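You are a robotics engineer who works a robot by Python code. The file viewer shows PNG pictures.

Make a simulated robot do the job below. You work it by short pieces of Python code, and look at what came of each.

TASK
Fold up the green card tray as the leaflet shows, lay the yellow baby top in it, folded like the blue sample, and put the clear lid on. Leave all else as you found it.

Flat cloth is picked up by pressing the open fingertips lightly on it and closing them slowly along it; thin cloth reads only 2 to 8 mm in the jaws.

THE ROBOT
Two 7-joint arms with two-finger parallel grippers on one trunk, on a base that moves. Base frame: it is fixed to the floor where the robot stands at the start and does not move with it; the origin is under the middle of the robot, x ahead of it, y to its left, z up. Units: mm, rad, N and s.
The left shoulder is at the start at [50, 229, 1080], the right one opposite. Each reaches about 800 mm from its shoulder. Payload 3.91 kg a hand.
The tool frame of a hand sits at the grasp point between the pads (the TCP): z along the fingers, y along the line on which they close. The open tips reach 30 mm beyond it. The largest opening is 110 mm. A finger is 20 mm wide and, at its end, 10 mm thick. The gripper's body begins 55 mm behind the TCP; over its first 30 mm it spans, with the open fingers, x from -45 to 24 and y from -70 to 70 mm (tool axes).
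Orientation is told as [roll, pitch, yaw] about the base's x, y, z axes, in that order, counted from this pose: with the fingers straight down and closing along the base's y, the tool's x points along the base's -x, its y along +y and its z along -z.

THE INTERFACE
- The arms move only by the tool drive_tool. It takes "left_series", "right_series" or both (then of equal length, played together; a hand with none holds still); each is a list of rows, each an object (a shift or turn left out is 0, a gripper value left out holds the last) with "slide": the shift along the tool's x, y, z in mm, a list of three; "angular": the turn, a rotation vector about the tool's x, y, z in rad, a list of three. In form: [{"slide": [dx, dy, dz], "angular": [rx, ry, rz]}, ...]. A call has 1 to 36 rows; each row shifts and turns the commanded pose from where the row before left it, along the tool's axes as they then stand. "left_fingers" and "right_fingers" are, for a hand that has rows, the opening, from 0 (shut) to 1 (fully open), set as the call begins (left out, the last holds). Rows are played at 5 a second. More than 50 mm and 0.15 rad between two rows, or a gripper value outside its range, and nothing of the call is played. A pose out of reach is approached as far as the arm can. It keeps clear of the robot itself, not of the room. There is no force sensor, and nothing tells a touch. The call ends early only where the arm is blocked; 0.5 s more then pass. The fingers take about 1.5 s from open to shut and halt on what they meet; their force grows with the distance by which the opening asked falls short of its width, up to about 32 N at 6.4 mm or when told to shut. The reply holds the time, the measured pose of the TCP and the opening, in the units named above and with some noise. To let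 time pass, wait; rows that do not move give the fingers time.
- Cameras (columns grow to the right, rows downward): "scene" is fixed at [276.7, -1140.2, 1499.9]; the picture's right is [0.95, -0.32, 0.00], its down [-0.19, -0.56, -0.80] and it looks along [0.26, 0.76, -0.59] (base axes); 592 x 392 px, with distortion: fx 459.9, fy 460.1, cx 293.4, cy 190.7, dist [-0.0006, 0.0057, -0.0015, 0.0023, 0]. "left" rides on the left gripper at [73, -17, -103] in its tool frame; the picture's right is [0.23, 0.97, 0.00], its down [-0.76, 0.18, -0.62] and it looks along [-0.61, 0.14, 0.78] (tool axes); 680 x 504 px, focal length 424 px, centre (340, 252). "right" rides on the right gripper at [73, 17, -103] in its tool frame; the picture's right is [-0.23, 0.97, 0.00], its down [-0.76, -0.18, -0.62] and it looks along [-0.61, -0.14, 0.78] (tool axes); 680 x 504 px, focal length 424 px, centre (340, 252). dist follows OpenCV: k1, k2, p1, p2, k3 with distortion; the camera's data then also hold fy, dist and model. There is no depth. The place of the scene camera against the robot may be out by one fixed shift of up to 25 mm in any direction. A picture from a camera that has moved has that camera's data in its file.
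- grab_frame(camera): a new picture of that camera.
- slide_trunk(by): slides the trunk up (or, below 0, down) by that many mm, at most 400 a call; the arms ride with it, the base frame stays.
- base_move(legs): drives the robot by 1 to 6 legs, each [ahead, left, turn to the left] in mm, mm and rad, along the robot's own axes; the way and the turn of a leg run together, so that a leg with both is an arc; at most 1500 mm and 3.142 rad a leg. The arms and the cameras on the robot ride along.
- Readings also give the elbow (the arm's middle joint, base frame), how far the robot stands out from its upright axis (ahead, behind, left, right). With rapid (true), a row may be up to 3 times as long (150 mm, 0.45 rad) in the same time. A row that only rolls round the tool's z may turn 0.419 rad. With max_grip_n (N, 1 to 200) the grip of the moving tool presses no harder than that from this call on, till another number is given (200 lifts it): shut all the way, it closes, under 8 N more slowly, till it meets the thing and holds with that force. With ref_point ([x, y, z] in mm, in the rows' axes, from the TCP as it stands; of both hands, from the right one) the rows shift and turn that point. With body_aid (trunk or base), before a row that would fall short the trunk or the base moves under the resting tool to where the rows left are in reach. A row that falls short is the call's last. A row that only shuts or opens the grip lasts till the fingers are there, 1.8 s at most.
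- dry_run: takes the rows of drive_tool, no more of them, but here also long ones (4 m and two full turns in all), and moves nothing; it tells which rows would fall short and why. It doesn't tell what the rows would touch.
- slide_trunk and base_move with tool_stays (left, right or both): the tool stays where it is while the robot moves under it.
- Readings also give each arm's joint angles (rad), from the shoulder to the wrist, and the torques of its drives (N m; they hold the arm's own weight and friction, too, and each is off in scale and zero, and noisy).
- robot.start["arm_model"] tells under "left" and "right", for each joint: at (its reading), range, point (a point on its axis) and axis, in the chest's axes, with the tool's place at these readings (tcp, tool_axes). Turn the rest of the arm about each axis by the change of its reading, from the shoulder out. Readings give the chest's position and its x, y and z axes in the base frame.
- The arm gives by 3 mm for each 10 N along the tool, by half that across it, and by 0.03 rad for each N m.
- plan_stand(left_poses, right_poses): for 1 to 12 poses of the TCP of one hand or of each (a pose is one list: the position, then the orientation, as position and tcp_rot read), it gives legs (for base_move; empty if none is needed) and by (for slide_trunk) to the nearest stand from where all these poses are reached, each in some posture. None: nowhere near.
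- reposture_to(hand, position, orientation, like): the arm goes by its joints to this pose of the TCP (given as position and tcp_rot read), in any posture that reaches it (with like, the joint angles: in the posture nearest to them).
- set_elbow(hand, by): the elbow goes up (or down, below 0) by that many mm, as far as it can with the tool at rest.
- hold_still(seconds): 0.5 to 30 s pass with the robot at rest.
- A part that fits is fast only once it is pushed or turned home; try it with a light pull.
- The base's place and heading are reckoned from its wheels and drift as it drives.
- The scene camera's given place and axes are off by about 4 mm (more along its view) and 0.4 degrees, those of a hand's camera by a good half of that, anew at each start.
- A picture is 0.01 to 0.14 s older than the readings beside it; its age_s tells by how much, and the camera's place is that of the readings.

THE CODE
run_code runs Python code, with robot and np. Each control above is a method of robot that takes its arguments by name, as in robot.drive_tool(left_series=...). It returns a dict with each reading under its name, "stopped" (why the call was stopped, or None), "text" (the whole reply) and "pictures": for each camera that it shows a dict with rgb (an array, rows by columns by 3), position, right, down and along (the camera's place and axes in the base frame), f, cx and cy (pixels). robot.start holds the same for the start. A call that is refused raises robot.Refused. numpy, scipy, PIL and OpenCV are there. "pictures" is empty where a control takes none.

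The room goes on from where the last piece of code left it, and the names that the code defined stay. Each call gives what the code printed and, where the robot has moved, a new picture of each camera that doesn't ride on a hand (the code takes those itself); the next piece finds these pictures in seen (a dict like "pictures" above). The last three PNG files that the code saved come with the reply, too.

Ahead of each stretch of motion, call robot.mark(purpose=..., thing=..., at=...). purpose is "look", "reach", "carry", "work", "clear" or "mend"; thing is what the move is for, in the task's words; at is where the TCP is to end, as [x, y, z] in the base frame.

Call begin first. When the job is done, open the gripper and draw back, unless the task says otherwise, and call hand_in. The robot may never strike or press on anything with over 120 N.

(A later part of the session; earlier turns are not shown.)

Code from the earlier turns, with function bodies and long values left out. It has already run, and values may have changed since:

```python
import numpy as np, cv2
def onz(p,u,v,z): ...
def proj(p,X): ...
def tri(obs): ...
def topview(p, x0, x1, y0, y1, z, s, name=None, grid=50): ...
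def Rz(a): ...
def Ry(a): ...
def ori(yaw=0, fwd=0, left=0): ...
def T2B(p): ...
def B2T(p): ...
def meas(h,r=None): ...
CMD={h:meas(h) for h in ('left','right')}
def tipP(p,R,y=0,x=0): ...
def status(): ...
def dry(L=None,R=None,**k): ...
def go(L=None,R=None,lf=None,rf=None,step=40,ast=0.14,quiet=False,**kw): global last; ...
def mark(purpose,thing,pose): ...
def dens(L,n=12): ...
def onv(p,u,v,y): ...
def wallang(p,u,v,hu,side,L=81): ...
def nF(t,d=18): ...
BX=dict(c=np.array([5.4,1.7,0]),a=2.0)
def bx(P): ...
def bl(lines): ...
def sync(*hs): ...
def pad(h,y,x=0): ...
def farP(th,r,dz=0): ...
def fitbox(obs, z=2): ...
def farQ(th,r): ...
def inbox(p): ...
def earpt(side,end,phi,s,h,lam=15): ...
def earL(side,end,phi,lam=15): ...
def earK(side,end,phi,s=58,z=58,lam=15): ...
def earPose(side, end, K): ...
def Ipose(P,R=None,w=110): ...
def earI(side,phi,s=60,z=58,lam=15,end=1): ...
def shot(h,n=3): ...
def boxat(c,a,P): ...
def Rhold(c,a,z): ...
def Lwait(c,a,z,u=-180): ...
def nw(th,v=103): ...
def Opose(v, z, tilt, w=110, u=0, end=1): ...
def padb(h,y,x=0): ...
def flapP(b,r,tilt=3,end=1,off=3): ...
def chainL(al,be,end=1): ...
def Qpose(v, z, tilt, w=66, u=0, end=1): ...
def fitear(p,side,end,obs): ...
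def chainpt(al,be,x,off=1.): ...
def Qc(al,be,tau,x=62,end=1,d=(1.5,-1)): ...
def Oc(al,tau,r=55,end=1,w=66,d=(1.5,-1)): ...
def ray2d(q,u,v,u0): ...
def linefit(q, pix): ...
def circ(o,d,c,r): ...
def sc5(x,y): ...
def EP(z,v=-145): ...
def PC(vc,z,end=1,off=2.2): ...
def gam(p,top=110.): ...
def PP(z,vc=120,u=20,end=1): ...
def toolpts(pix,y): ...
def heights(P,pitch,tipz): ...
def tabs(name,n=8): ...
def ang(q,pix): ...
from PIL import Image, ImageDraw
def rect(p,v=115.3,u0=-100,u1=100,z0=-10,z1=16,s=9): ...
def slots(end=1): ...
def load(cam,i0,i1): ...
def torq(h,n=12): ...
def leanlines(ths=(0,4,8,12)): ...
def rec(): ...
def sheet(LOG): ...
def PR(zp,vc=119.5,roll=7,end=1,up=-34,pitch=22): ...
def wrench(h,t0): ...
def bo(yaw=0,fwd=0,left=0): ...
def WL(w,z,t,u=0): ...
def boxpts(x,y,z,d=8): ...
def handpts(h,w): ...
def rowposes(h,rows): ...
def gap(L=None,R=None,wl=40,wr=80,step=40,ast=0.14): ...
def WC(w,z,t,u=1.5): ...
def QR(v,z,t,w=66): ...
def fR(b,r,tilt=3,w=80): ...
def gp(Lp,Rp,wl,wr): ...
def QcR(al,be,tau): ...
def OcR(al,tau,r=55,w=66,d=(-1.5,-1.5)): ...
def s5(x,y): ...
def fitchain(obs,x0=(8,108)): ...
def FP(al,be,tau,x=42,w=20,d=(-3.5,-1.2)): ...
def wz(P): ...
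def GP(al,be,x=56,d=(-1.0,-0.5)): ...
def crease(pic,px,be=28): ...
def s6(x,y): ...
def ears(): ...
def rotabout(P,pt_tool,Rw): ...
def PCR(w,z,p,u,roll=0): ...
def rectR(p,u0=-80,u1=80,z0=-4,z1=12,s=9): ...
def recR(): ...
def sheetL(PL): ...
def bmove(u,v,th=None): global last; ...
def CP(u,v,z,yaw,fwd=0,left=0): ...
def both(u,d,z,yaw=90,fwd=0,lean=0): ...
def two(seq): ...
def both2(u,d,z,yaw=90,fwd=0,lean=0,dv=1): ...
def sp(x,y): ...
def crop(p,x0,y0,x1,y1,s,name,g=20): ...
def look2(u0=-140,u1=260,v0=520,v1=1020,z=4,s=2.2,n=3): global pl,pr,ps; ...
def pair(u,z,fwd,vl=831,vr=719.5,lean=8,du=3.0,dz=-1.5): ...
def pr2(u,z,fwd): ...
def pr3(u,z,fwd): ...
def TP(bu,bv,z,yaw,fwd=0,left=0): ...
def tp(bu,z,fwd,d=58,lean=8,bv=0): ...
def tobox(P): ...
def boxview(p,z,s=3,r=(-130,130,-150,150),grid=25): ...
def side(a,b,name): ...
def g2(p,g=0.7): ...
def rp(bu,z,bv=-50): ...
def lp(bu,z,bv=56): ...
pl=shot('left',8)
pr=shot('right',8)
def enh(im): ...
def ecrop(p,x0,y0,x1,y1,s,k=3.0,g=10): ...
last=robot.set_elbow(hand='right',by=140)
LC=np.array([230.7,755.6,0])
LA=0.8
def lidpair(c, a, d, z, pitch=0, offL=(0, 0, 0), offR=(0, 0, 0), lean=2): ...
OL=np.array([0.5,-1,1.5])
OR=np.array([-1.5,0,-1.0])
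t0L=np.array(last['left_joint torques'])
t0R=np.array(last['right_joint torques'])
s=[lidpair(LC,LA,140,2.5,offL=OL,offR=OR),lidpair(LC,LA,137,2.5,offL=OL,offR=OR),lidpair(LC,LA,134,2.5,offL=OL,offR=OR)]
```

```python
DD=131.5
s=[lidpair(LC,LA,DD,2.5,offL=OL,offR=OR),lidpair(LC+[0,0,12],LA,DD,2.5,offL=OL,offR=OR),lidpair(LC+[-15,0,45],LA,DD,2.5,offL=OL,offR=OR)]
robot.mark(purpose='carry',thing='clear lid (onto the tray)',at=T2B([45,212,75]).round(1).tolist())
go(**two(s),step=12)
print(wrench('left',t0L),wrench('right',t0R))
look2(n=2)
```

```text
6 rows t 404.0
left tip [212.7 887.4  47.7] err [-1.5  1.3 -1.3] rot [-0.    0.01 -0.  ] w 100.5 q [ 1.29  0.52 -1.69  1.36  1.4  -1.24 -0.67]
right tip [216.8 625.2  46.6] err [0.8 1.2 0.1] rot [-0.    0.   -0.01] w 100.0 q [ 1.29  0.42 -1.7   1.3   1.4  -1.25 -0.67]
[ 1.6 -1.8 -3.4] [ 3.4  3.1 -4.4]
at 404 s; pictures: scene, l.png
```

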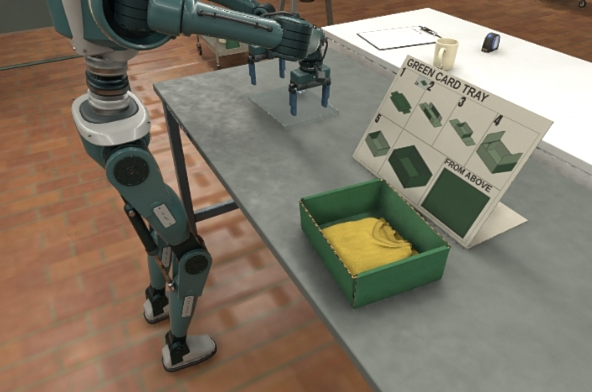

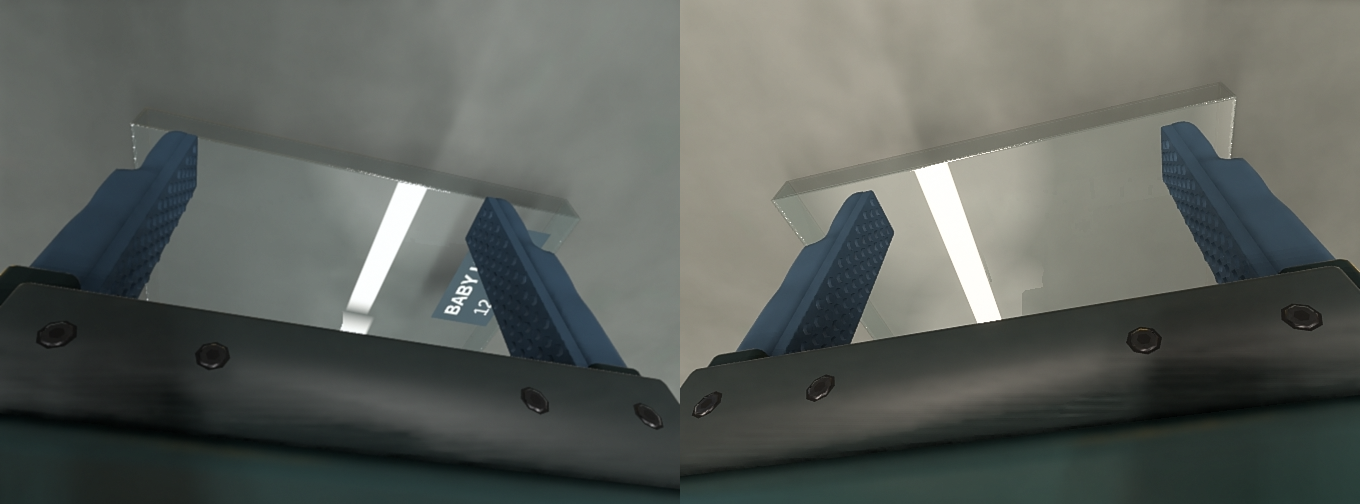

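```python
pl=shot('left',6); pr=shot('right',6); ps=shot('scene',8)
ims=[ecrop(pl,115,95,175,155,7),ecrop(pl,535,180,595,240,7),ecrop(pr,80,160,140,220,7),ecrop(pr,510,65,570,125,7)]
im=Image.new('RGB',(840,840))
for i,a in enumerate(ims): im.paste(a,(420*(i%2),420*(i//2)))
im.save('r.png')
crop(g2(ps),280,70,345,130,16,'s.png',10)
side(crop(g2(pl,0.5),440,180,600,380,4,None),crop(g2(pl,0.5),40,110,220,310,4,None),'t.png')
```

```text
at 404 s; pictures: r.png, s.png, t.png
```

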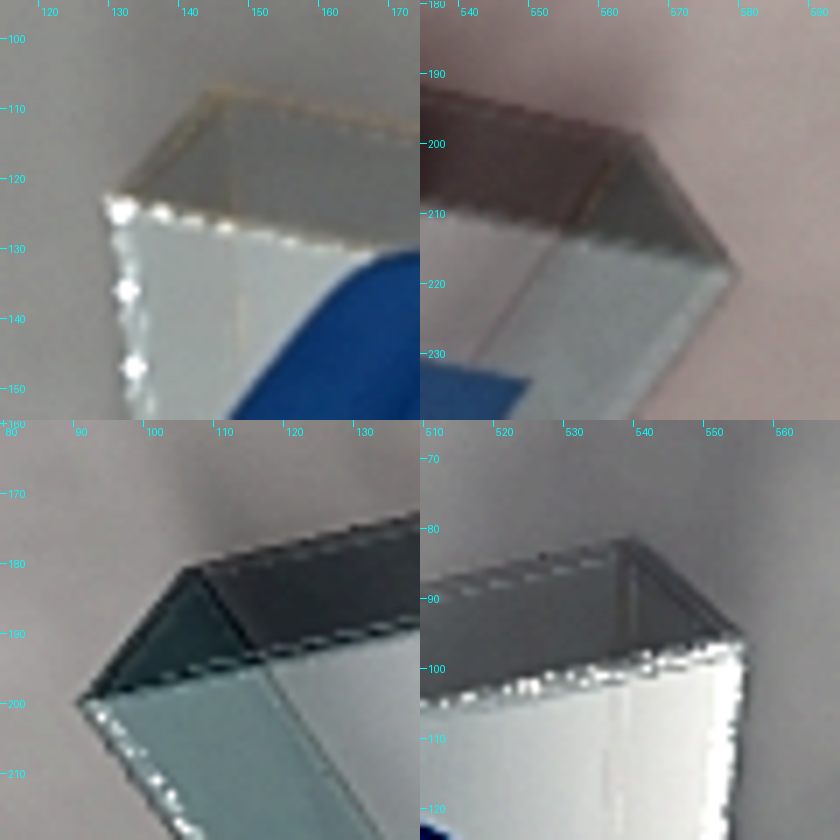

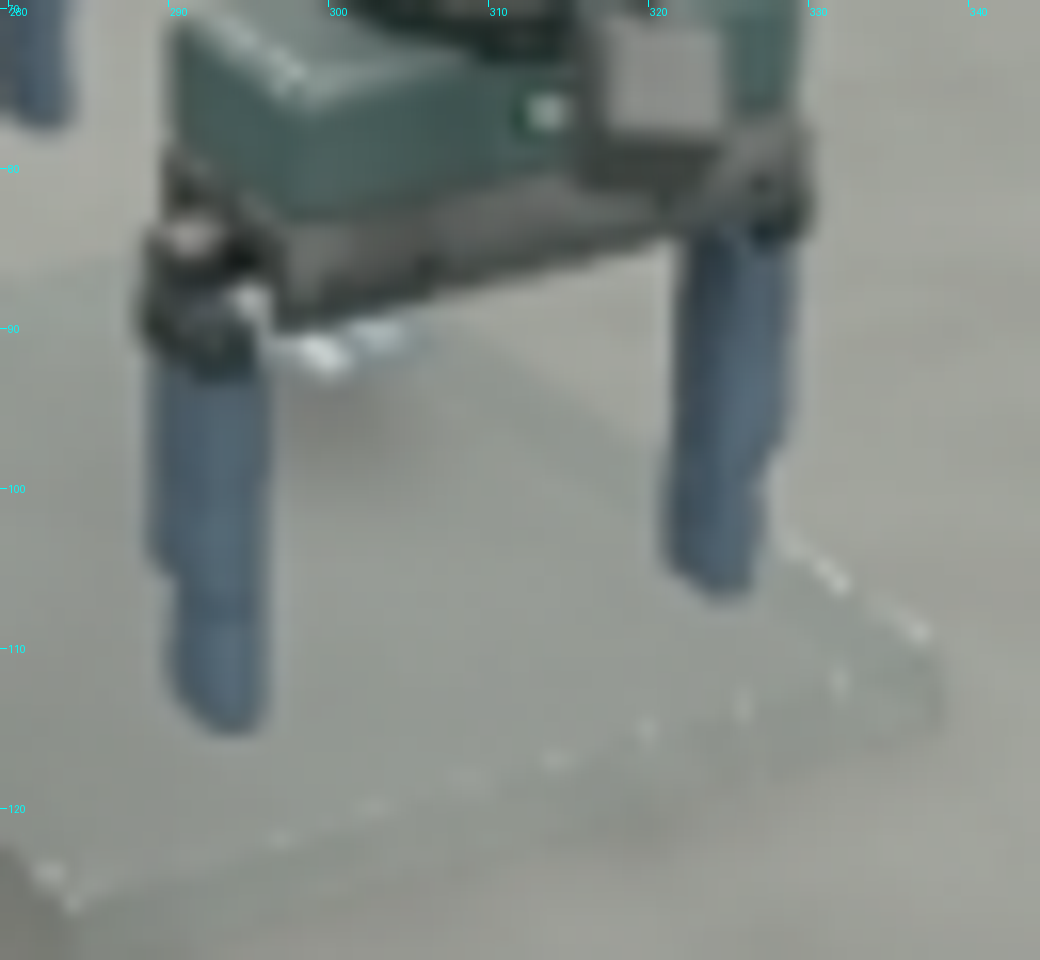

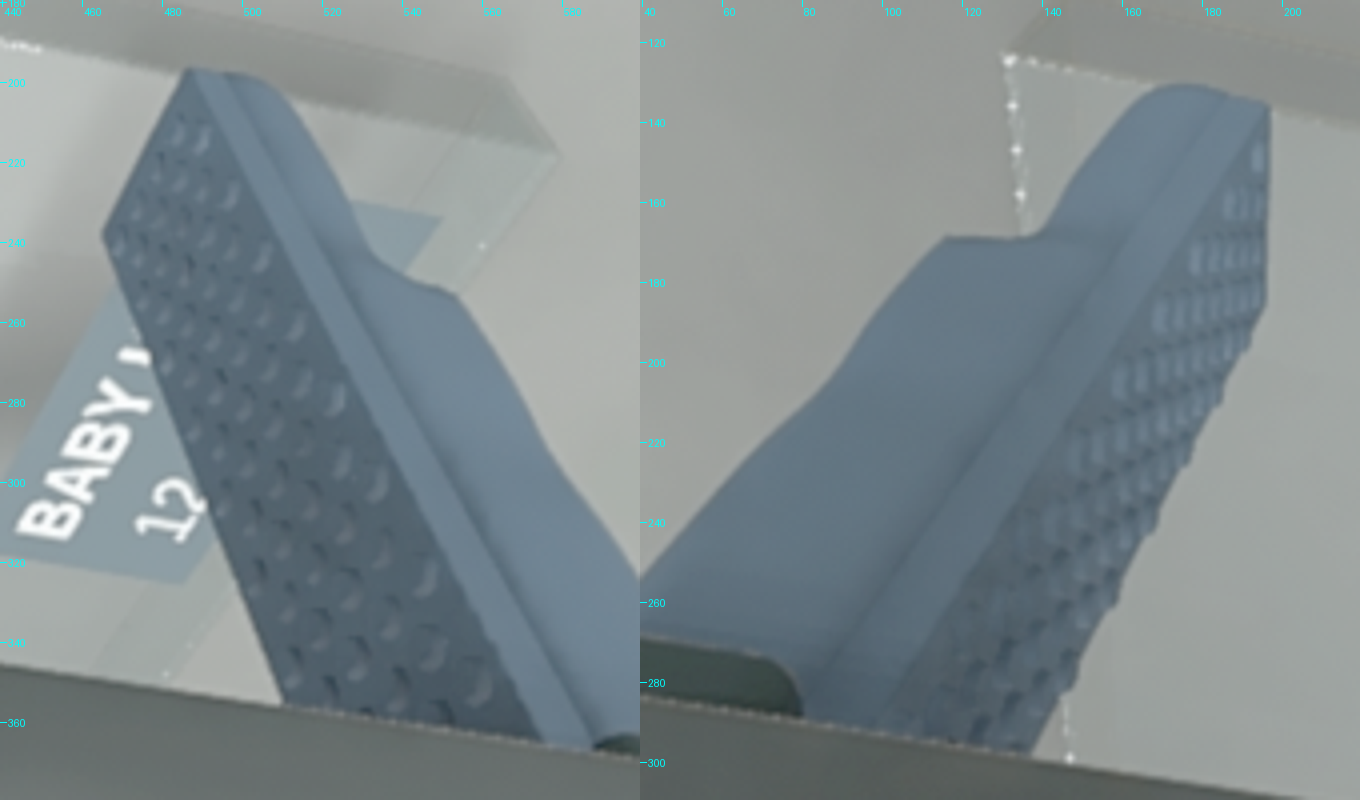

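```python
for nm,p,b,t in (('L',pl,[(144.5,106.3),(566,198.3)],[(129,122),(580,217.5)]),('R',pr,[(541,81),(106,180.3)],[(556.5,95.5),(90.3,199.7)])):
    for z in (0.3,5):
        B=np.array([onz(p,*x,z) for x in b]); print(nm,'bottom',B.round(1).tolist(),np.linalg.norm(B[0]-B[1]).round(1))
    T=np.array([onz(p,*x,16.7) for x in t]); print('  top',T[:,:2].round(1).tolist(),np.linalg.norm(T[0]-T[1]).round(1))
```

```text
L bottom [[126.6, 878.6, 0.3], [326.0, 880.8, 0.3]] 199.4
L bottom [[128.4, 880.9, 5.0], [322.4, 883.1, 5.0]] 194.1
  top [[126.4, 878.7], [325.8, 881.0]] 199.4
R bottom [[130.0, 623.7, 0.3], [326.8, 625.6, 0.3]] 196.8
R bottom [[131.8, 621.6, 5.0], [323.4, 623.6, 5.0]] 191.6
  top [[130.3, 623.5], [327.0, 625.6]] 196.8
at 404 s; pictures: none, as the robot has not moved
```

```python
LC=np.array([227.5,752.2,0]); LA=0.7
def LP(c,d,z=2.5,a=None,pitch=0): return lidpair(c,LA if a is None else a,d,z,pitch,offL=OL,offR=OR,lean=8)
OL=np.array([0.5,-1,1.0]); OR=np.array([-1.5,0,-1.0])
mark('mend','clear lid (take it again)',LP(LC,134)[0])
go(**two([LP(LC,146,30),LP(LC,143,3.2)]),step=16)
t0L=np.array(last['left_joint torques']); t0R=np.array(last['right_joint torques'])
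go(**two([LP(LC,139,3),LP(LC,136,3),LP(LC,133.5,3)]),step=4)
print(wrench('left',t0L),wrench('right',t0R))
look2(n=2); A0L,A0R=pl,pr
go(**two([LP(LC+[0,0,z],133.5,3) for z in (2,4,6,8)]),step=4)
print(wrench('left',t0L),wrench('right',t0R))
look2(n=2)
im=Image.new('RGB',(1360,504)); im.paste(Image.fromarray(A0L['rgb']),(0,0)); im.paste(Image.fromarray(A0R['rgb']),(680,0)); im.save('r.png')
```

```text
4 rows t 405.9
left tip [226.8 895.1   2.5] err [ 0.8  1.1 -1.7] rot [-0.    0.01 -0.01] w 100.5 q [ 1.18  0.5  -1.65  1.19  1.45 -1.11 -0.86]
right tip [228.8 610.5   3.2] err [1.2 1.3 1. ] rot [-0.    0.01 -0.  ] w 100.0 q [ 1.18  0.44 -1.65  1.15  1.45 -1.12 -0.86]
4 rows t 407.2
left tip [225.2 889.8   1.8] err [-1.   5.1 -2.2] rot [ 0.    0.01 -0.01] w 100.5 q [ 1.18  0.49 -1.65  1.2   1.44 -1.12 -0.84]
right tip [230.8 616.6   1.9] err [ 3.3 -1.8 -0.1] rot [-0.01  0.01 -0.  ] w 100.0 q [ 1.18  0.41 -1.65  1.13  1.44 -1.13 -0.84]
[-1.7  6.7  0.3] [ -4.  -10.6   3.6]
4 rows t 408.4
left tip [225.1 889.5  10.3] err [-1.   4.6 -1.7] rot [ 0.01  0.01 -0.01] w 100.5 q [ 1.19  0.5  -1.64  1.21  1.44 -1.14 -0.83]
right tip [229.2 615.2   9.9] err [ 1.8 -3.1 -0. ] rot [-0.01  0.01 -0.01] w 100.0 q [ 1.2   0.42 -1.65  1.16  1.44 -1.14 -0.83]
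[-0.   7.  -2.3] [ -3.5 -11.9   2.9]
at 408 s; pictures: scene, l.png, r.png
```

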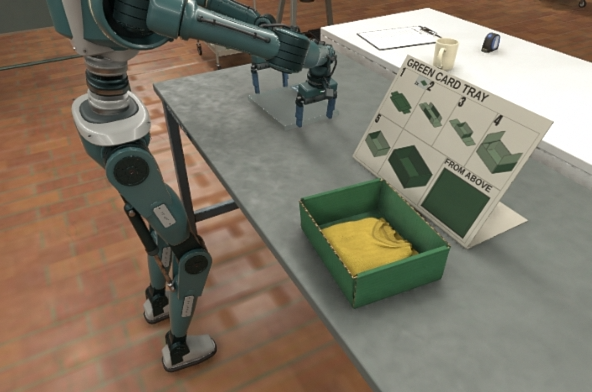

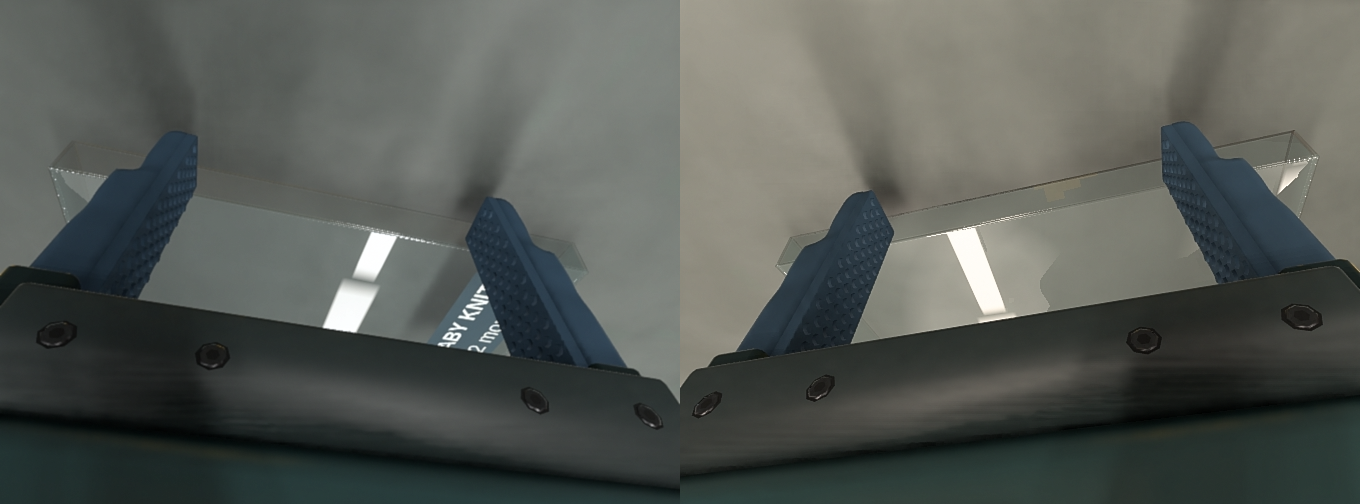

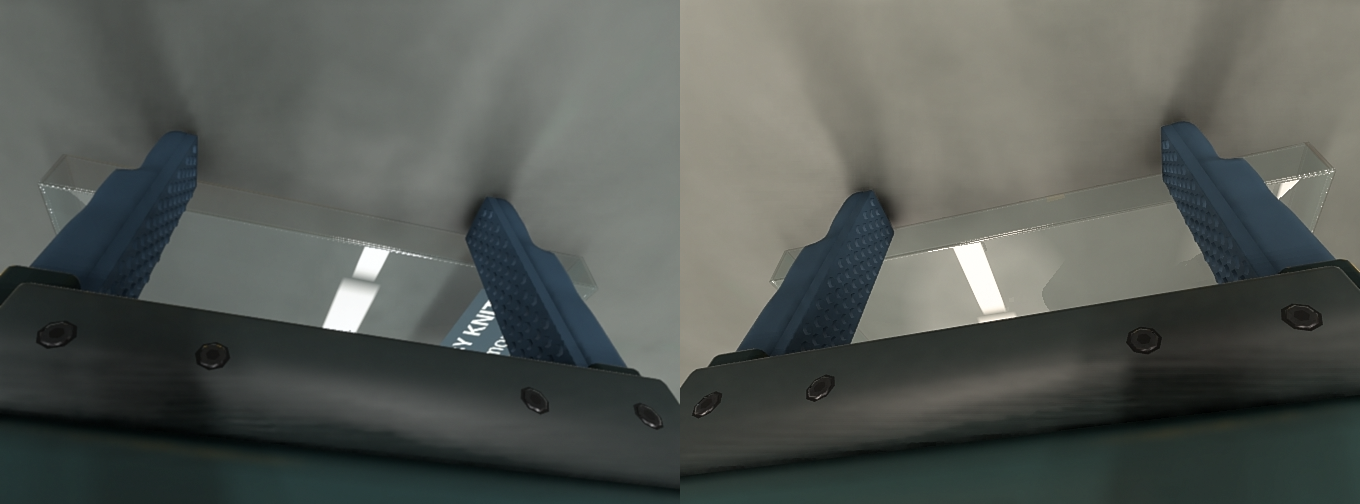

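```python
WL=70; TH=12.5
def LG(c,d,z=4.5,a=None,pitch=0,du=0,th=None):
    M=Rz(LA if a is None else a)@Ry(pitch); c=np.array(c,float); th=TH if th is None else th
    return tipP(c+M@np.array([du,d,z])+OL,M@ori(0,0,-th),y=WL/2),tipP(c+M@np.array([du,-d,z])+OR,M@ori(0,0,th),y=-WL/2)
LC=np.array([227.5,752.2,0])
s=[LP(LC,142,16),LP(LC,138,45)]
OL=np.array([0.5,-1,1.0]); OR=np.array([-1.5,0,-0.5])
s2=[LG(LC,137,40,du=-4)]
print(gap(**two(s+s2),wl=100,wr=100)); dry(**two(s+s2+[LG(LC,135,4.5,du=-4)]))
assert min(gap(**two(s+s2),wl=100,wr=100))>20
mark('mend','clear lid (take it with the pads)',LG(LC,127,du=-4)[0])
go(**two(s),step=20,quiet=True)
go(**two(s2),lf=WL,rf=WL,step=30)
look2(n=5)
side(enh(topview(pl,100,360,610,920,16.7,2.2,None,25)),enh(topview(pr,100,360,600,910,16.7,2.2,None,25)),'t.png')
```

```text
[217, 209, 187, 167, 149, 133, 120, 110, 102, 97, 95, 93, 88, 84]
15 rows
every row is in reach
12 rows t 412.4
left tip [220.8 854.2  50. ] err [-1.9  0.3  1.4] rot [-0.   -0.   -0.01] w 70.6 q [ 1.22  0.51 -1.58  1.31  1.47 -1.15  0.79]
right tip [224.8 650.3  49.5] err [1.6 1.  2.4] rot [ 0.  0. -0.] w 69.9 q [ 1.22  0.44 -1.58  1.27  1.46 -1.17  0.79]
at 412 s; pictures: scene, l.png, t.png
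```

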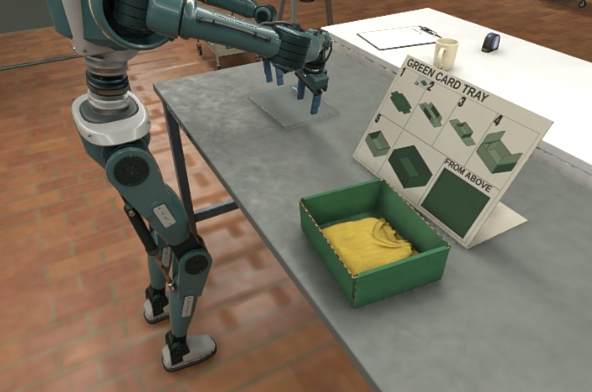

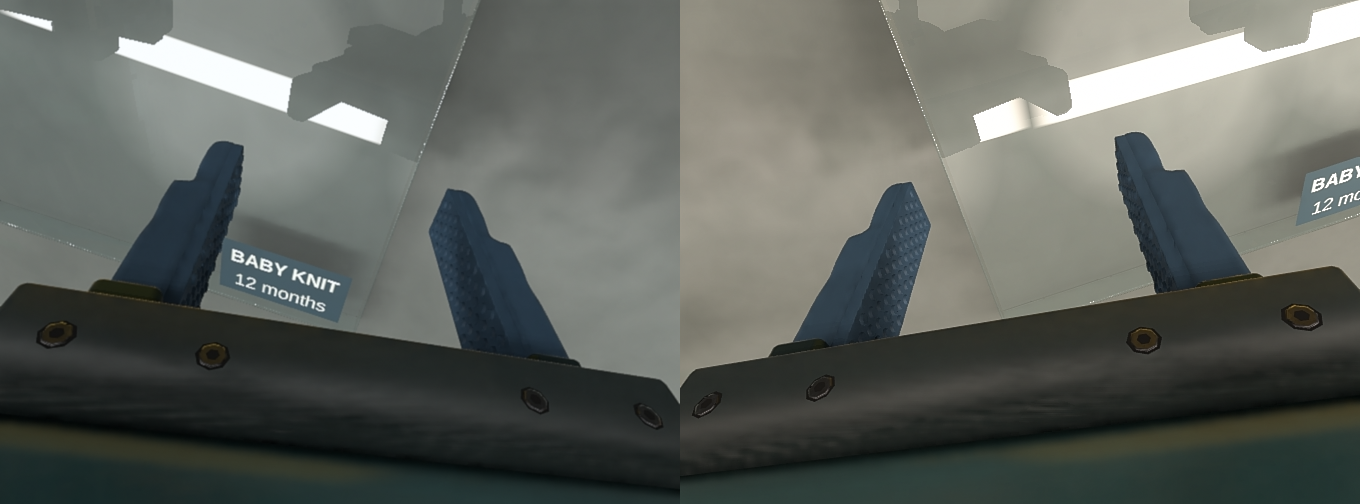

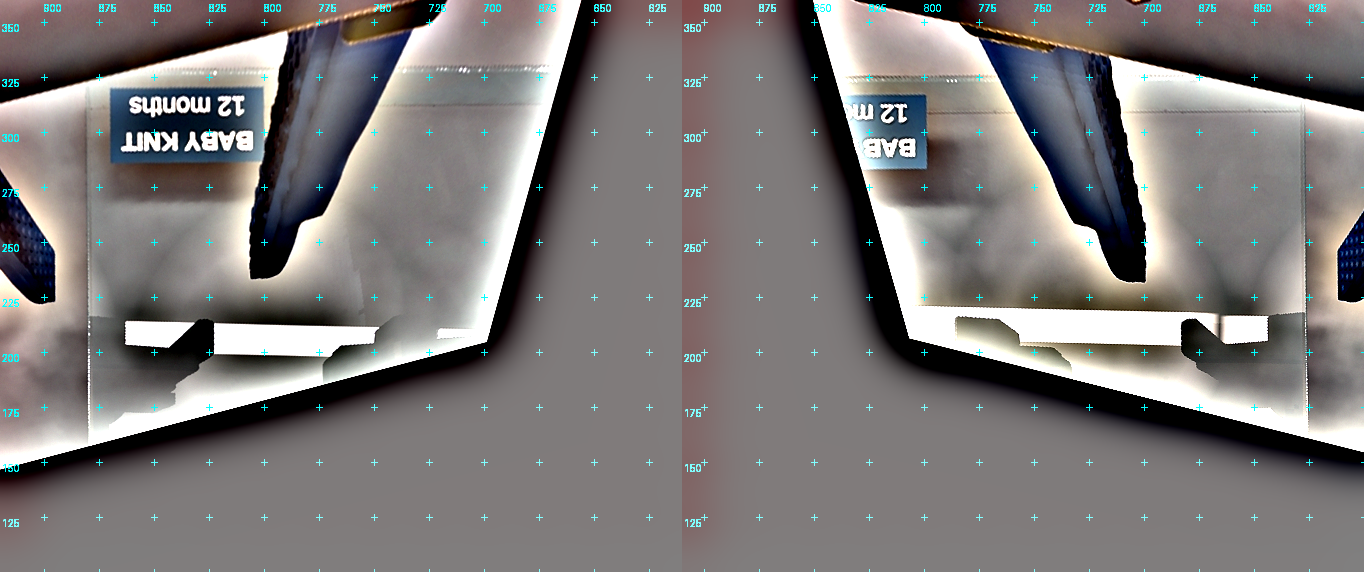

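```python
LC=np.array([228.3,753.4,0]); LA=0.5; LG0L,LG0R=pl,pr
OL=np.array([1.0,-0.5,0.5]); OR=np.array([-1.5,-1,-1.5])
go(**two([LG(LC,135,18),LG(LC,134,4.5)]),step=14)
t0L=np.array(last['left_joint torques']); t0R=np.array(last['right_joint torques'])
go(**two([LG(LC,130),LG(LC,126),LG(LC,122.5)]),step=4)
print(wrench('left',t0L),wrench('right',t0R))
look2(n=2); A0L,A0R=pl,pr
go(**two([LG(LC+[0,0,z],122.5) for z in (2,4,6,8)]),step=4)
print(wrench('left',t0L),wrench('right',t0R))
look2(n=2)
im=Image.new('RGB',(1360,504)); im.paste(Image.fromarray(A0L['rgb']),(0,0)); im.paste(Image.fromarray(A0R['rgb']),(680,0)); im.save('r.png')
```

```text
3 rows t 413.6
left tip [226.2 854.5  11.5] err [-2.2  1.8 -1.1] rot [-0.  0. -0.] w 70.6 q [ 1.15  0.46 -1.58  1.19  1.46 -1.1   0.73]
right tip [228.1 652.4  11.5] err [ 0.5 -0.2  0.9] rot [0. 0. 0.] w 69.9 q [ 1.15  0.39 -1.58  1.15  1.44 -1.11  0.73]
3 rows t 414.7
left tip [225.9 847.   11.4] err [-2.5  5.5 -1.2] rot [ 0.01  0.   -0.  ] w 71.4 q [ 1.15  0.44 -1.58  1.18  1.44 -1.11  0.75]
right tip [228.9 661.3  11.4] err [ 1.4 -2.4  0.9] rot [-0.01  0.    0.  ] w 71.0 q [ 1.15  0.36 -1.58  1.13  1.43 -1.12  0.75]
[-3.5  8.4  2. ] [ -5.2 -13.    5.8]
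4 rows t 415.8
left tip [226.4 845.8  19.6] err [-2.   4.2 -0.9] rot [0.01 0.   0.  ] w 71.5 q [ 1.17  0.44 -1.58  1.2   1.44 -1.13  0.76]
right tip [229.4 661.5  21.1] err [ 2.  -2.2  2.6] rot [-0.01  0.01 -0.  ] w 71.1 q [ 1.16  0.36 -1.57  1.14  1.44 -1.14  0.76]
[ 0.2  6.7 -2.9] [ -2.3 -11.1   1.6]
at 416 s; pictures: scene, l.png, r.png
```

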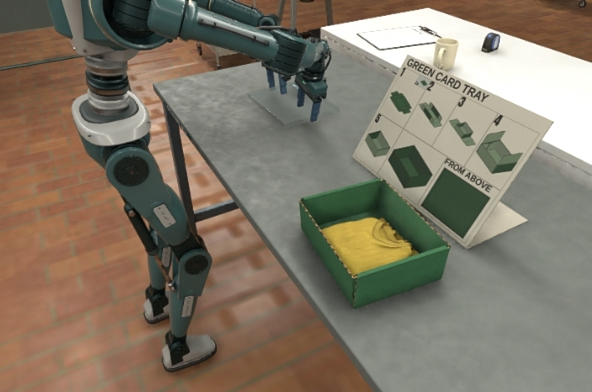

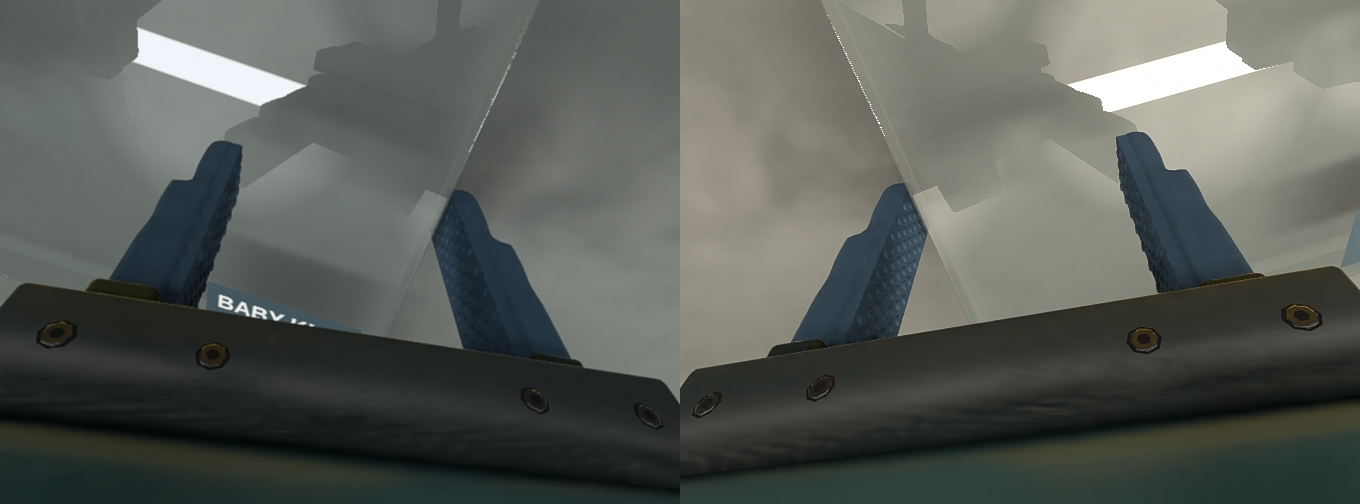

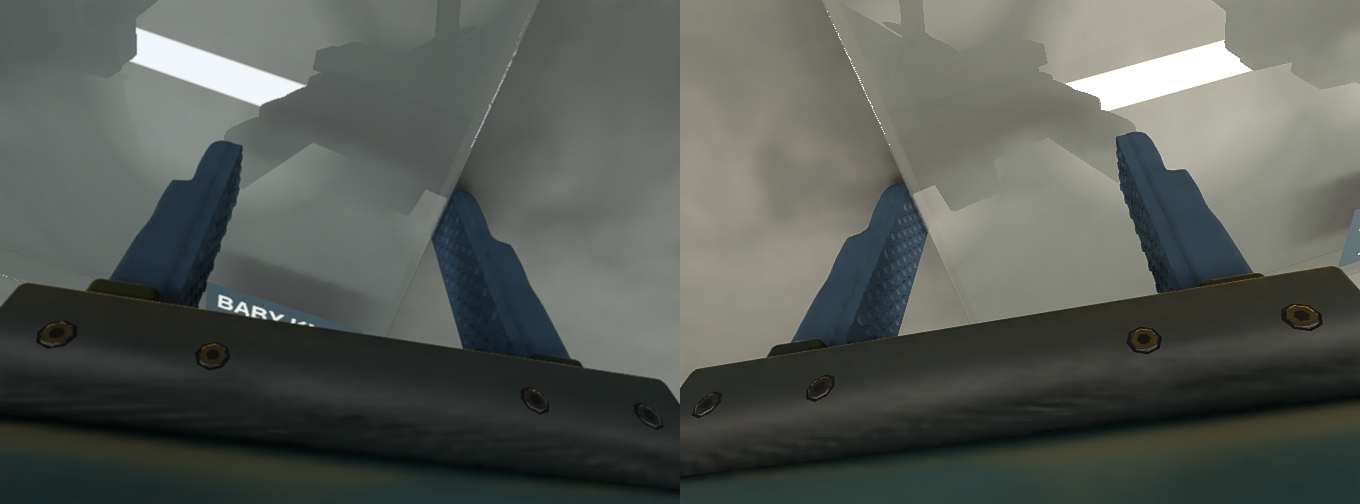

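```python
DD=121.5
s=[LG(LC+[0,0,14],DD),LG(LC+[-30,0,60],DD),LG([120,753.4,112],DD),LG([63,753.4,128],DD)]
dry(**two(s))
robot.mark(purpose='carry',thing='clear lid (onto the tray)',at=T2B([40,170,110]).round(1).tolist())
go(**two(s),step=16)
print(wrench('left',t0L),wrench('right',t0R))
look2(n=2)
```

```text
8 rows
every row is in reach
15 rows t 419.3
left tip [ 61.6 846.6 140.2] err [-1.6  5.9 -0.3] rot [0.02 0.   0.  ] w 72.3 q [ 1.32  0.8  -1.6   2.12  1.36 -1.3   1.35]
right tip [ 65.7 664.1 139.4] err [ 3.6 -0.3  0.9] rot [-0.02  0.01 -0.  ] w 71.8 q [ 1.32  0.69 -1.59  2.06  1.36 -1.31  1.37]
[ 0.5 15.4  1.7] [ -0.5 -21.3   7.9]
at 419 s; pictures: scene, l.png
```

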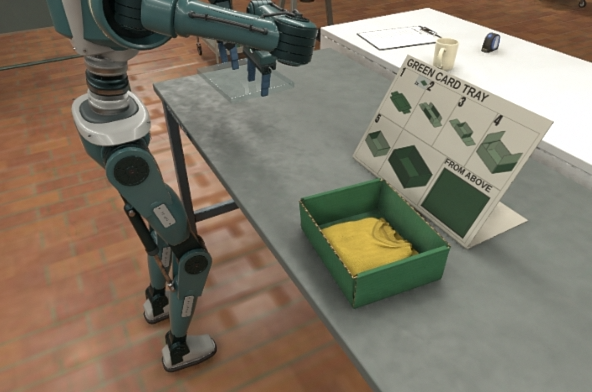

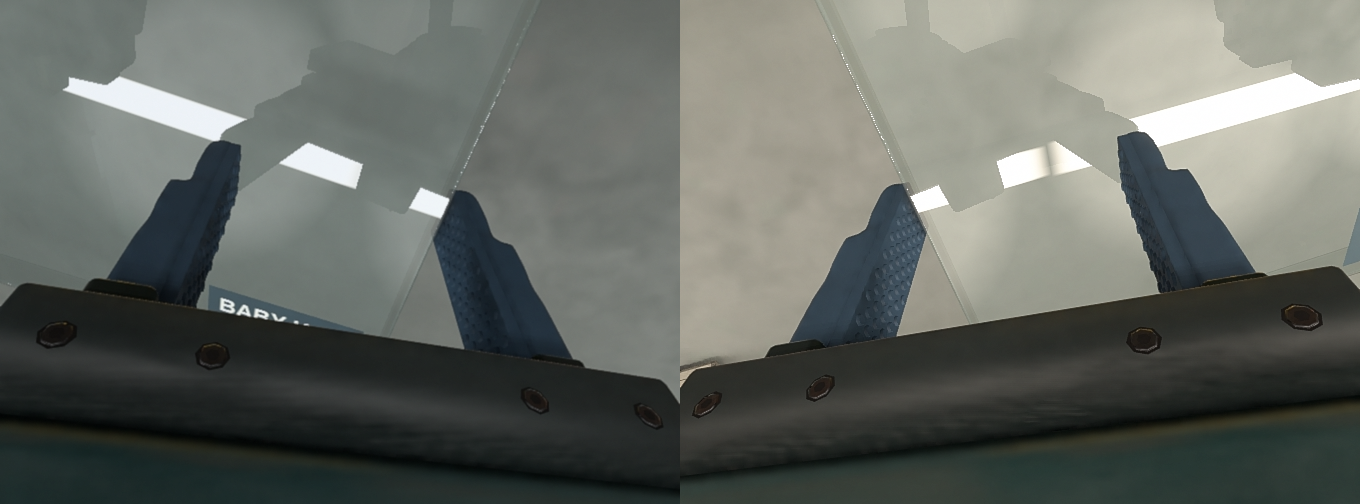

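```python
c0=(CMD['left'][0]+CMD['right'][0])/2
bmove(-324,255)
status()
c1=(CMD['left'][0]+CMD['right'][0])/2; dv_=CMD['left'][0]-CMD['right'][0]
print(c1-c0, np.degrees(np.arctan2(-dv_[0],dv_[1])))
s=[LG([36,170,128],DD,a=-4),LG([34,80,126],DD,a=-7.2)]
dry(**two(s))
look2(n=2)
```

```text
None [299.4, -405.8, 0.182] [-321.7  240.1    0. ]
left tip [ 39.8 350.9 140. ] err [-1.7  5.8 -0.3] rot [0.02 0.   0.  ] w 72.3 q [ 1.32  0.79 -1.6   2.12  1.36 -1.3   1.35]
right tip [ 44.8 167.8 140.7] err [ 3.6 -0.3  0.9] rot [-0.02  0.01 -0.  ] w 72.1 q [ 1.32  0.69 -1.59  2.06  1.36 -1.31  1.37]
[ -21.29 -496.07    0.55] 0.060719998512054105
6 rows
every row is in reach
at 436 s; pictures: scene, l.png
```

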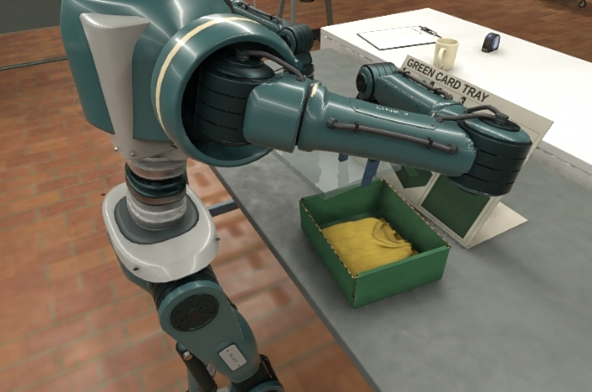

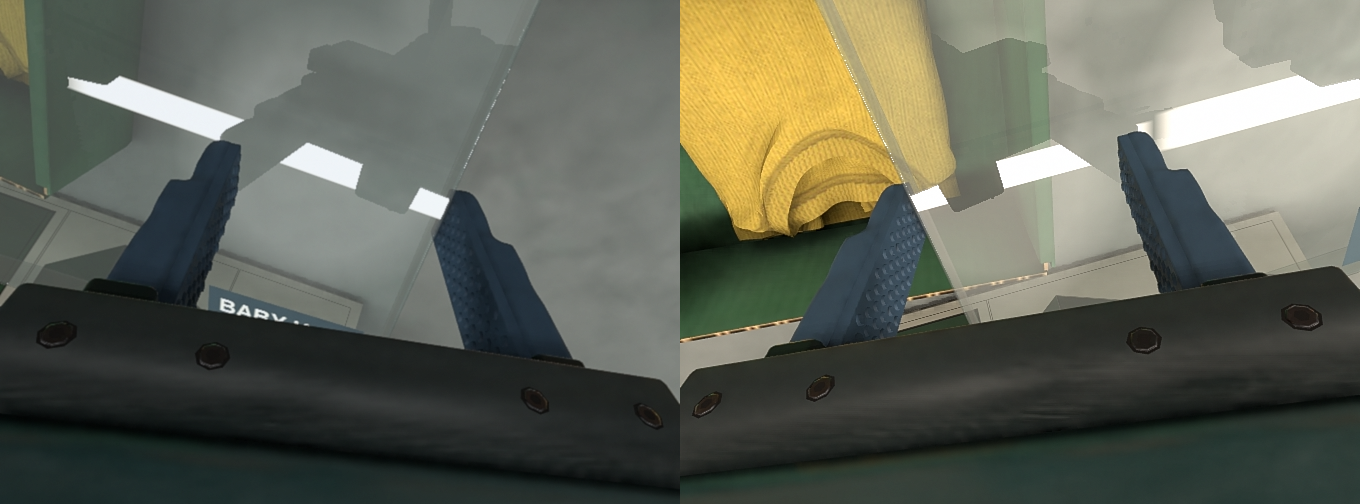

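```python
X,r=tri([(pl,47,193),(pr,365,272)]); print(X.round(1),r, tobox(X).round(1))
dvv=tobox(X)-np.array([103,120,0]); sh=Rz(BX['a'])@np.array([dvv[0],dvv[1],0]); BX['c']=BX['c']+sh; print(BX)
cc=BX['c']
s=[LG([38,170,128],DD,a=-3),LG([cc[0]+8,cc[1],126],DD,a=-7.2)]
go(**two(s),step=18)
look2(n=6)
side(boxview(g2(pl),84,2.6,(-60,150,-30,180),10),boxview(g2(pr),84,2.6,(-60,150,-180,30),10),'t.png')
crop(g2(ps),280,150,480,320,6,'s.png',20)
```

```text
[137.6 175.8  79.7] [np.float64(0.5325490420774102), np.float64(0.5325490420774361)] [ 96.4 111.7  79.7]
{'c': array([20.37, 69.62,  0.  ]), 'a': -7.2}
11 rows t 438.9
left tip [ 40.6 163.3 137.1] err [ 0.3  6.8 -1.4] rot [0.03 0.   0.  ] w 72.3 q [ 1.32  0.17 -1.59  1.74  1.35 -1.36  1.44]
right tip [ 19.  -19.8 136.9] err [ 3.3 -1.   0.4] rot [-0.02  0.01 -0.  ] w 72.0 q [ 1.24  1.33 -1.55  2.22  1.44 -1.22  1.02]
at 439 s; pictures: scene, l.png, t.png, s.png
```

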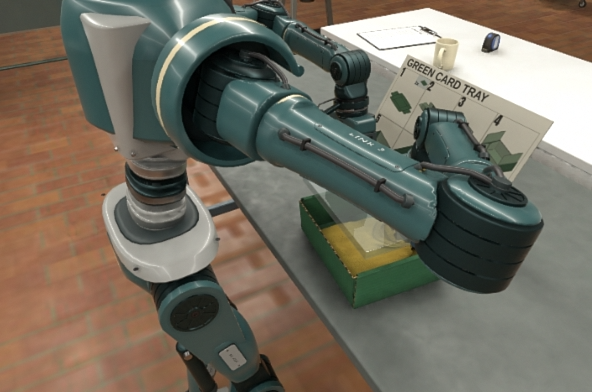

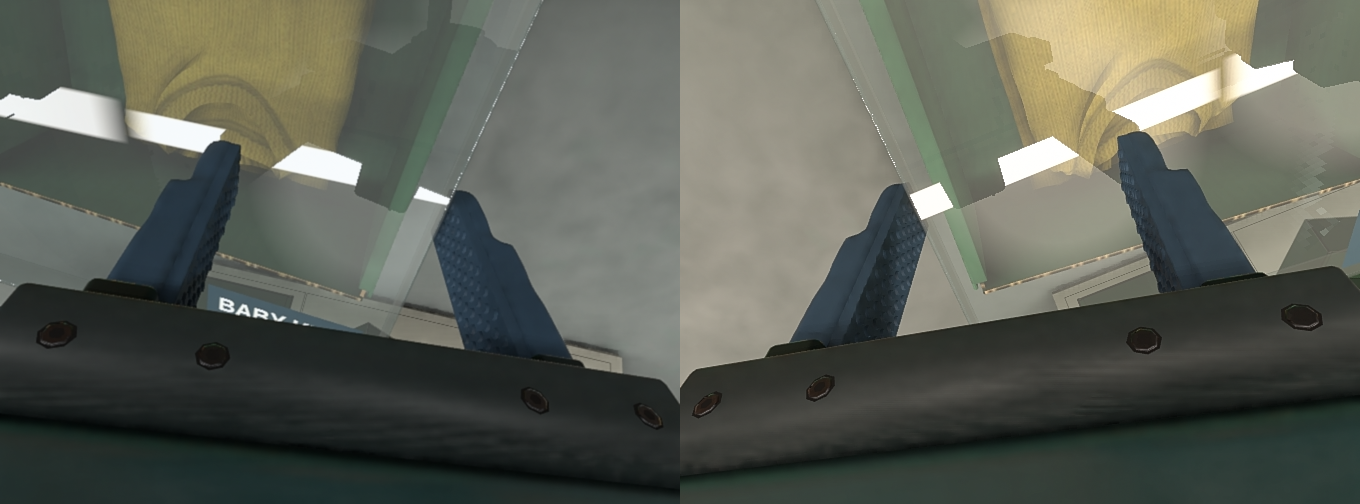

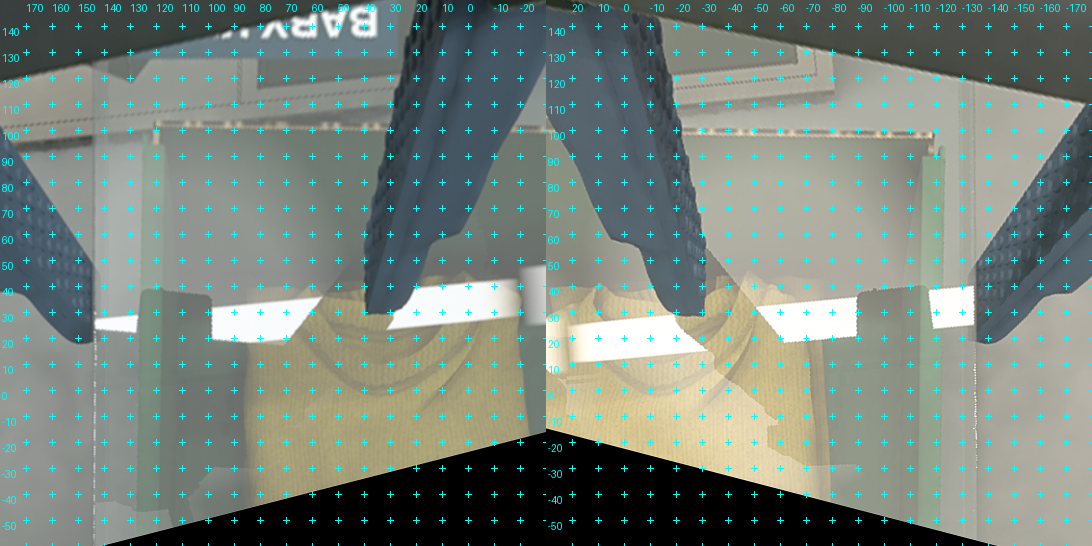

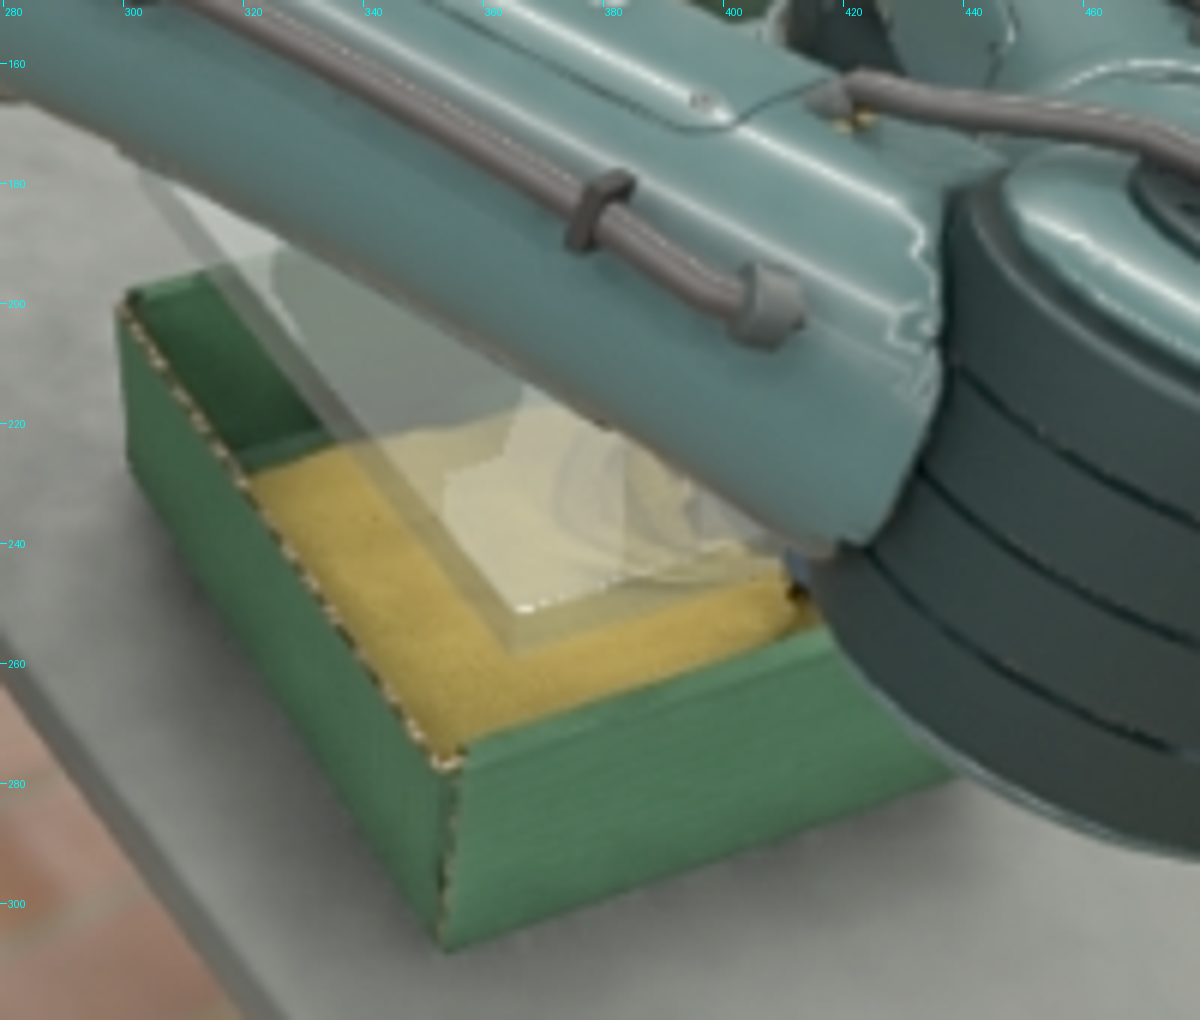

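```python
def lidnow():
    t=[meas(h)[0]+30*meas(h)[1][:,2] for h in ('left','right')]; d=t[0]-t[1]; a=np.degrees(np.arctan2(-d[0],d[1]))-0.4
    return (t[0]+t[1])/2+Rz(a)@np.array([0.9,-0.2,-11.4]),a
c,a=lidnow(); print(c.round(1),round(a,2),tobox(c).round(1))
ps=shot('scene',12)
side(ecrop(ps,335,238,385,288,12,1.8,5),ecrop(ps,285,165,335,215,12,1.8,5),'s.png')
side(ecrop(pl,340,265,400,325,9,2,5),ecrop(pr,275,260,335,320,9,2,5),'r.png')
def lidlines(c,a,pitch=0):
    M=Rz(a)@Ry(pitch); K=np.array([[99.5,127.5],[-99.5,127.5],[-99.5,-127.5],[99.5,-127.5],[99.5,127.5]])
    return [np.c_[K,np.full(5,z)]@M.T+c for z in (0,16.7)]
print(proj(ps,lidlines(c,a)[0][:4]).round(1),proj(ps,lidlines(c,a)[1][:4]).round(1))
print(proj(ps,bx([[-104,120,83],[-104,-120,83],[-97,-123,0],[-97,123,0]])).round(1))
```

```text
[ 30.7  71.4 125.6] -7.11 [ 10.    3.1 125.6]
[[386.5 164.2]
 [304.  183.7]
 [363.5 265.5]
 [460.6 235.8]] [[387.4 157.8]
 [304.2 177.1]
 [364.4 258.4]
 [462.7 228.8]]
[[299.5 204.1]
 [352.5 283.4]
 [353.2 314.4]
 [301.6 231.8]]
at 439 s; pictures: s.png, r.png
```

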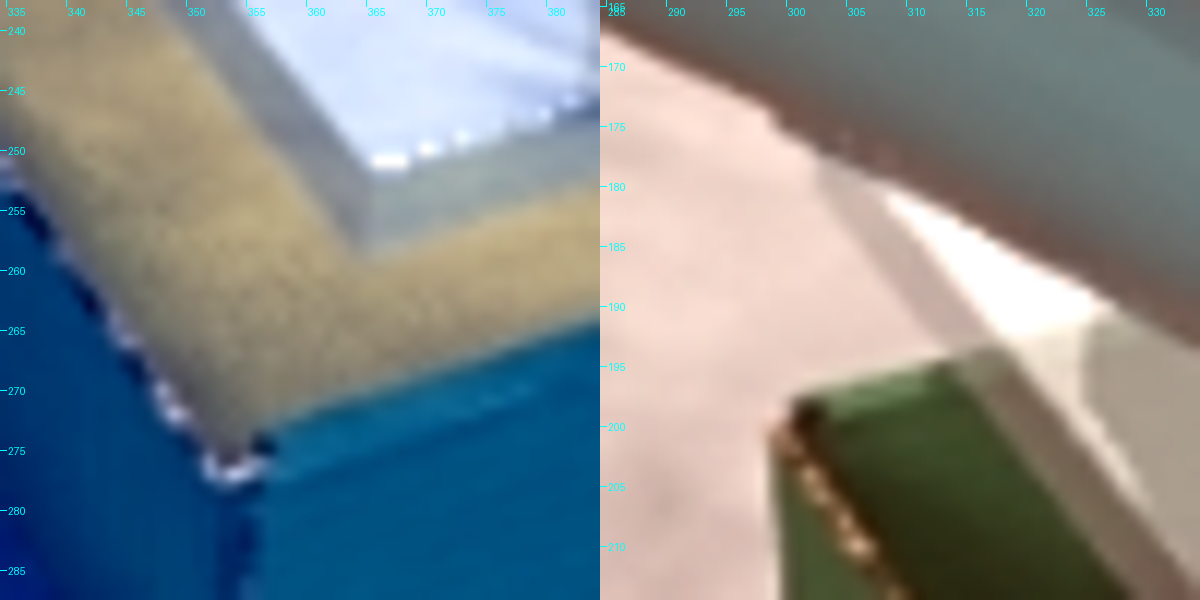

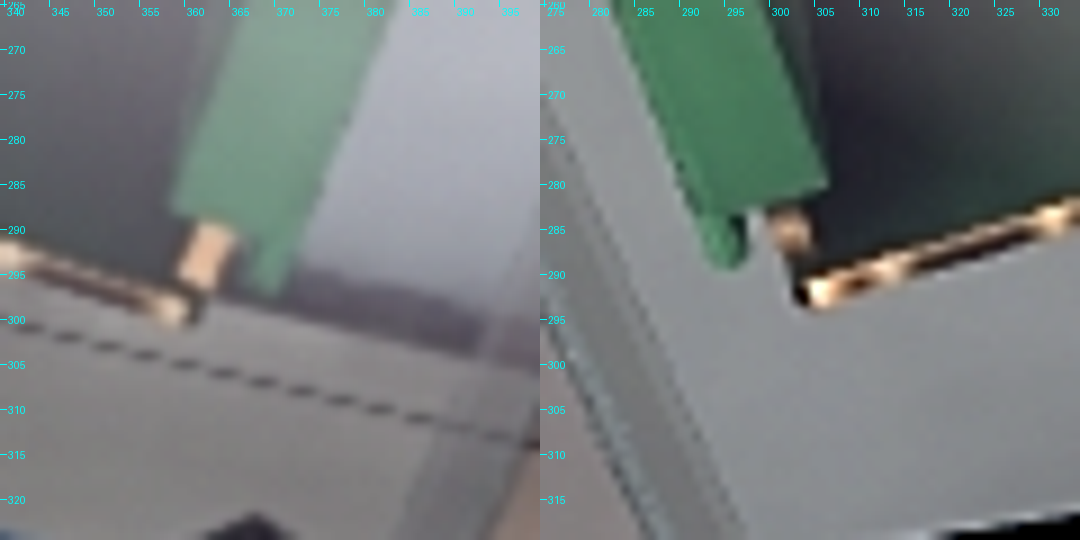

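```python
f=lambda P: tobox(P).round(1).tolist()
print('lid', f(onz(ps,364.8,258.8,125.6)),f(onz(ps,365,251,142.3)),f(onz(ps,302.3,180,125.6)))
for z in (81,83,85): print('tray',z,f(onz(ps,351.8,277.3,z)),f(onz(ps,298.5,200.3,z)),' far',f(onz(pl,361,301,z)),f(onz(pr,302.7,293.7,z)),' ends',f(onz(pl,370.5,297.5,z+2)),f(onz(pr,293.5,289,z+2)))
print('bottom',f(onz(ps,353,307.8,0)),f(onz(ps,300.3,227,0)))
```

```text
lid [-79.5, -111.4, 125.6] [-79.8, -109.5, 142.3] [-87.9, 144.2, 125.6]
tray 81 [-97.4, -105.3, 81.0] [-99.9, 135.4, 81.0]  far [106.2, 121.1, 81.0] [101.2, -120.2, 81.0]  ends [99.5, 125.4, 83.0] [94.0, -123.9, 83.0]
tray 83 [-98.4, -106.9, 83.0] [-100.9, 133.1, 83.0]  far [104.4, 120.9, 83.0] [99.5, -120.0, 83.0]  ends [97.7, 125.2, 85.0] [92.3, -123.6, 85.0]
tray 85 [-99.5, -108.5, 85.0] [-101.9, 130.7, 85.0]  far [102.5, 120.7, 85.0] [97.8, -119.7, 85.0]  ends [95.9, 124.9, 87.0] [90.6, -123.2, 87.0]
bottom [-90.3, -109.5, -0.0] [-93.3, 139.2, 0.0]
at 439 s; pictures: none, as the robot has not moved
```

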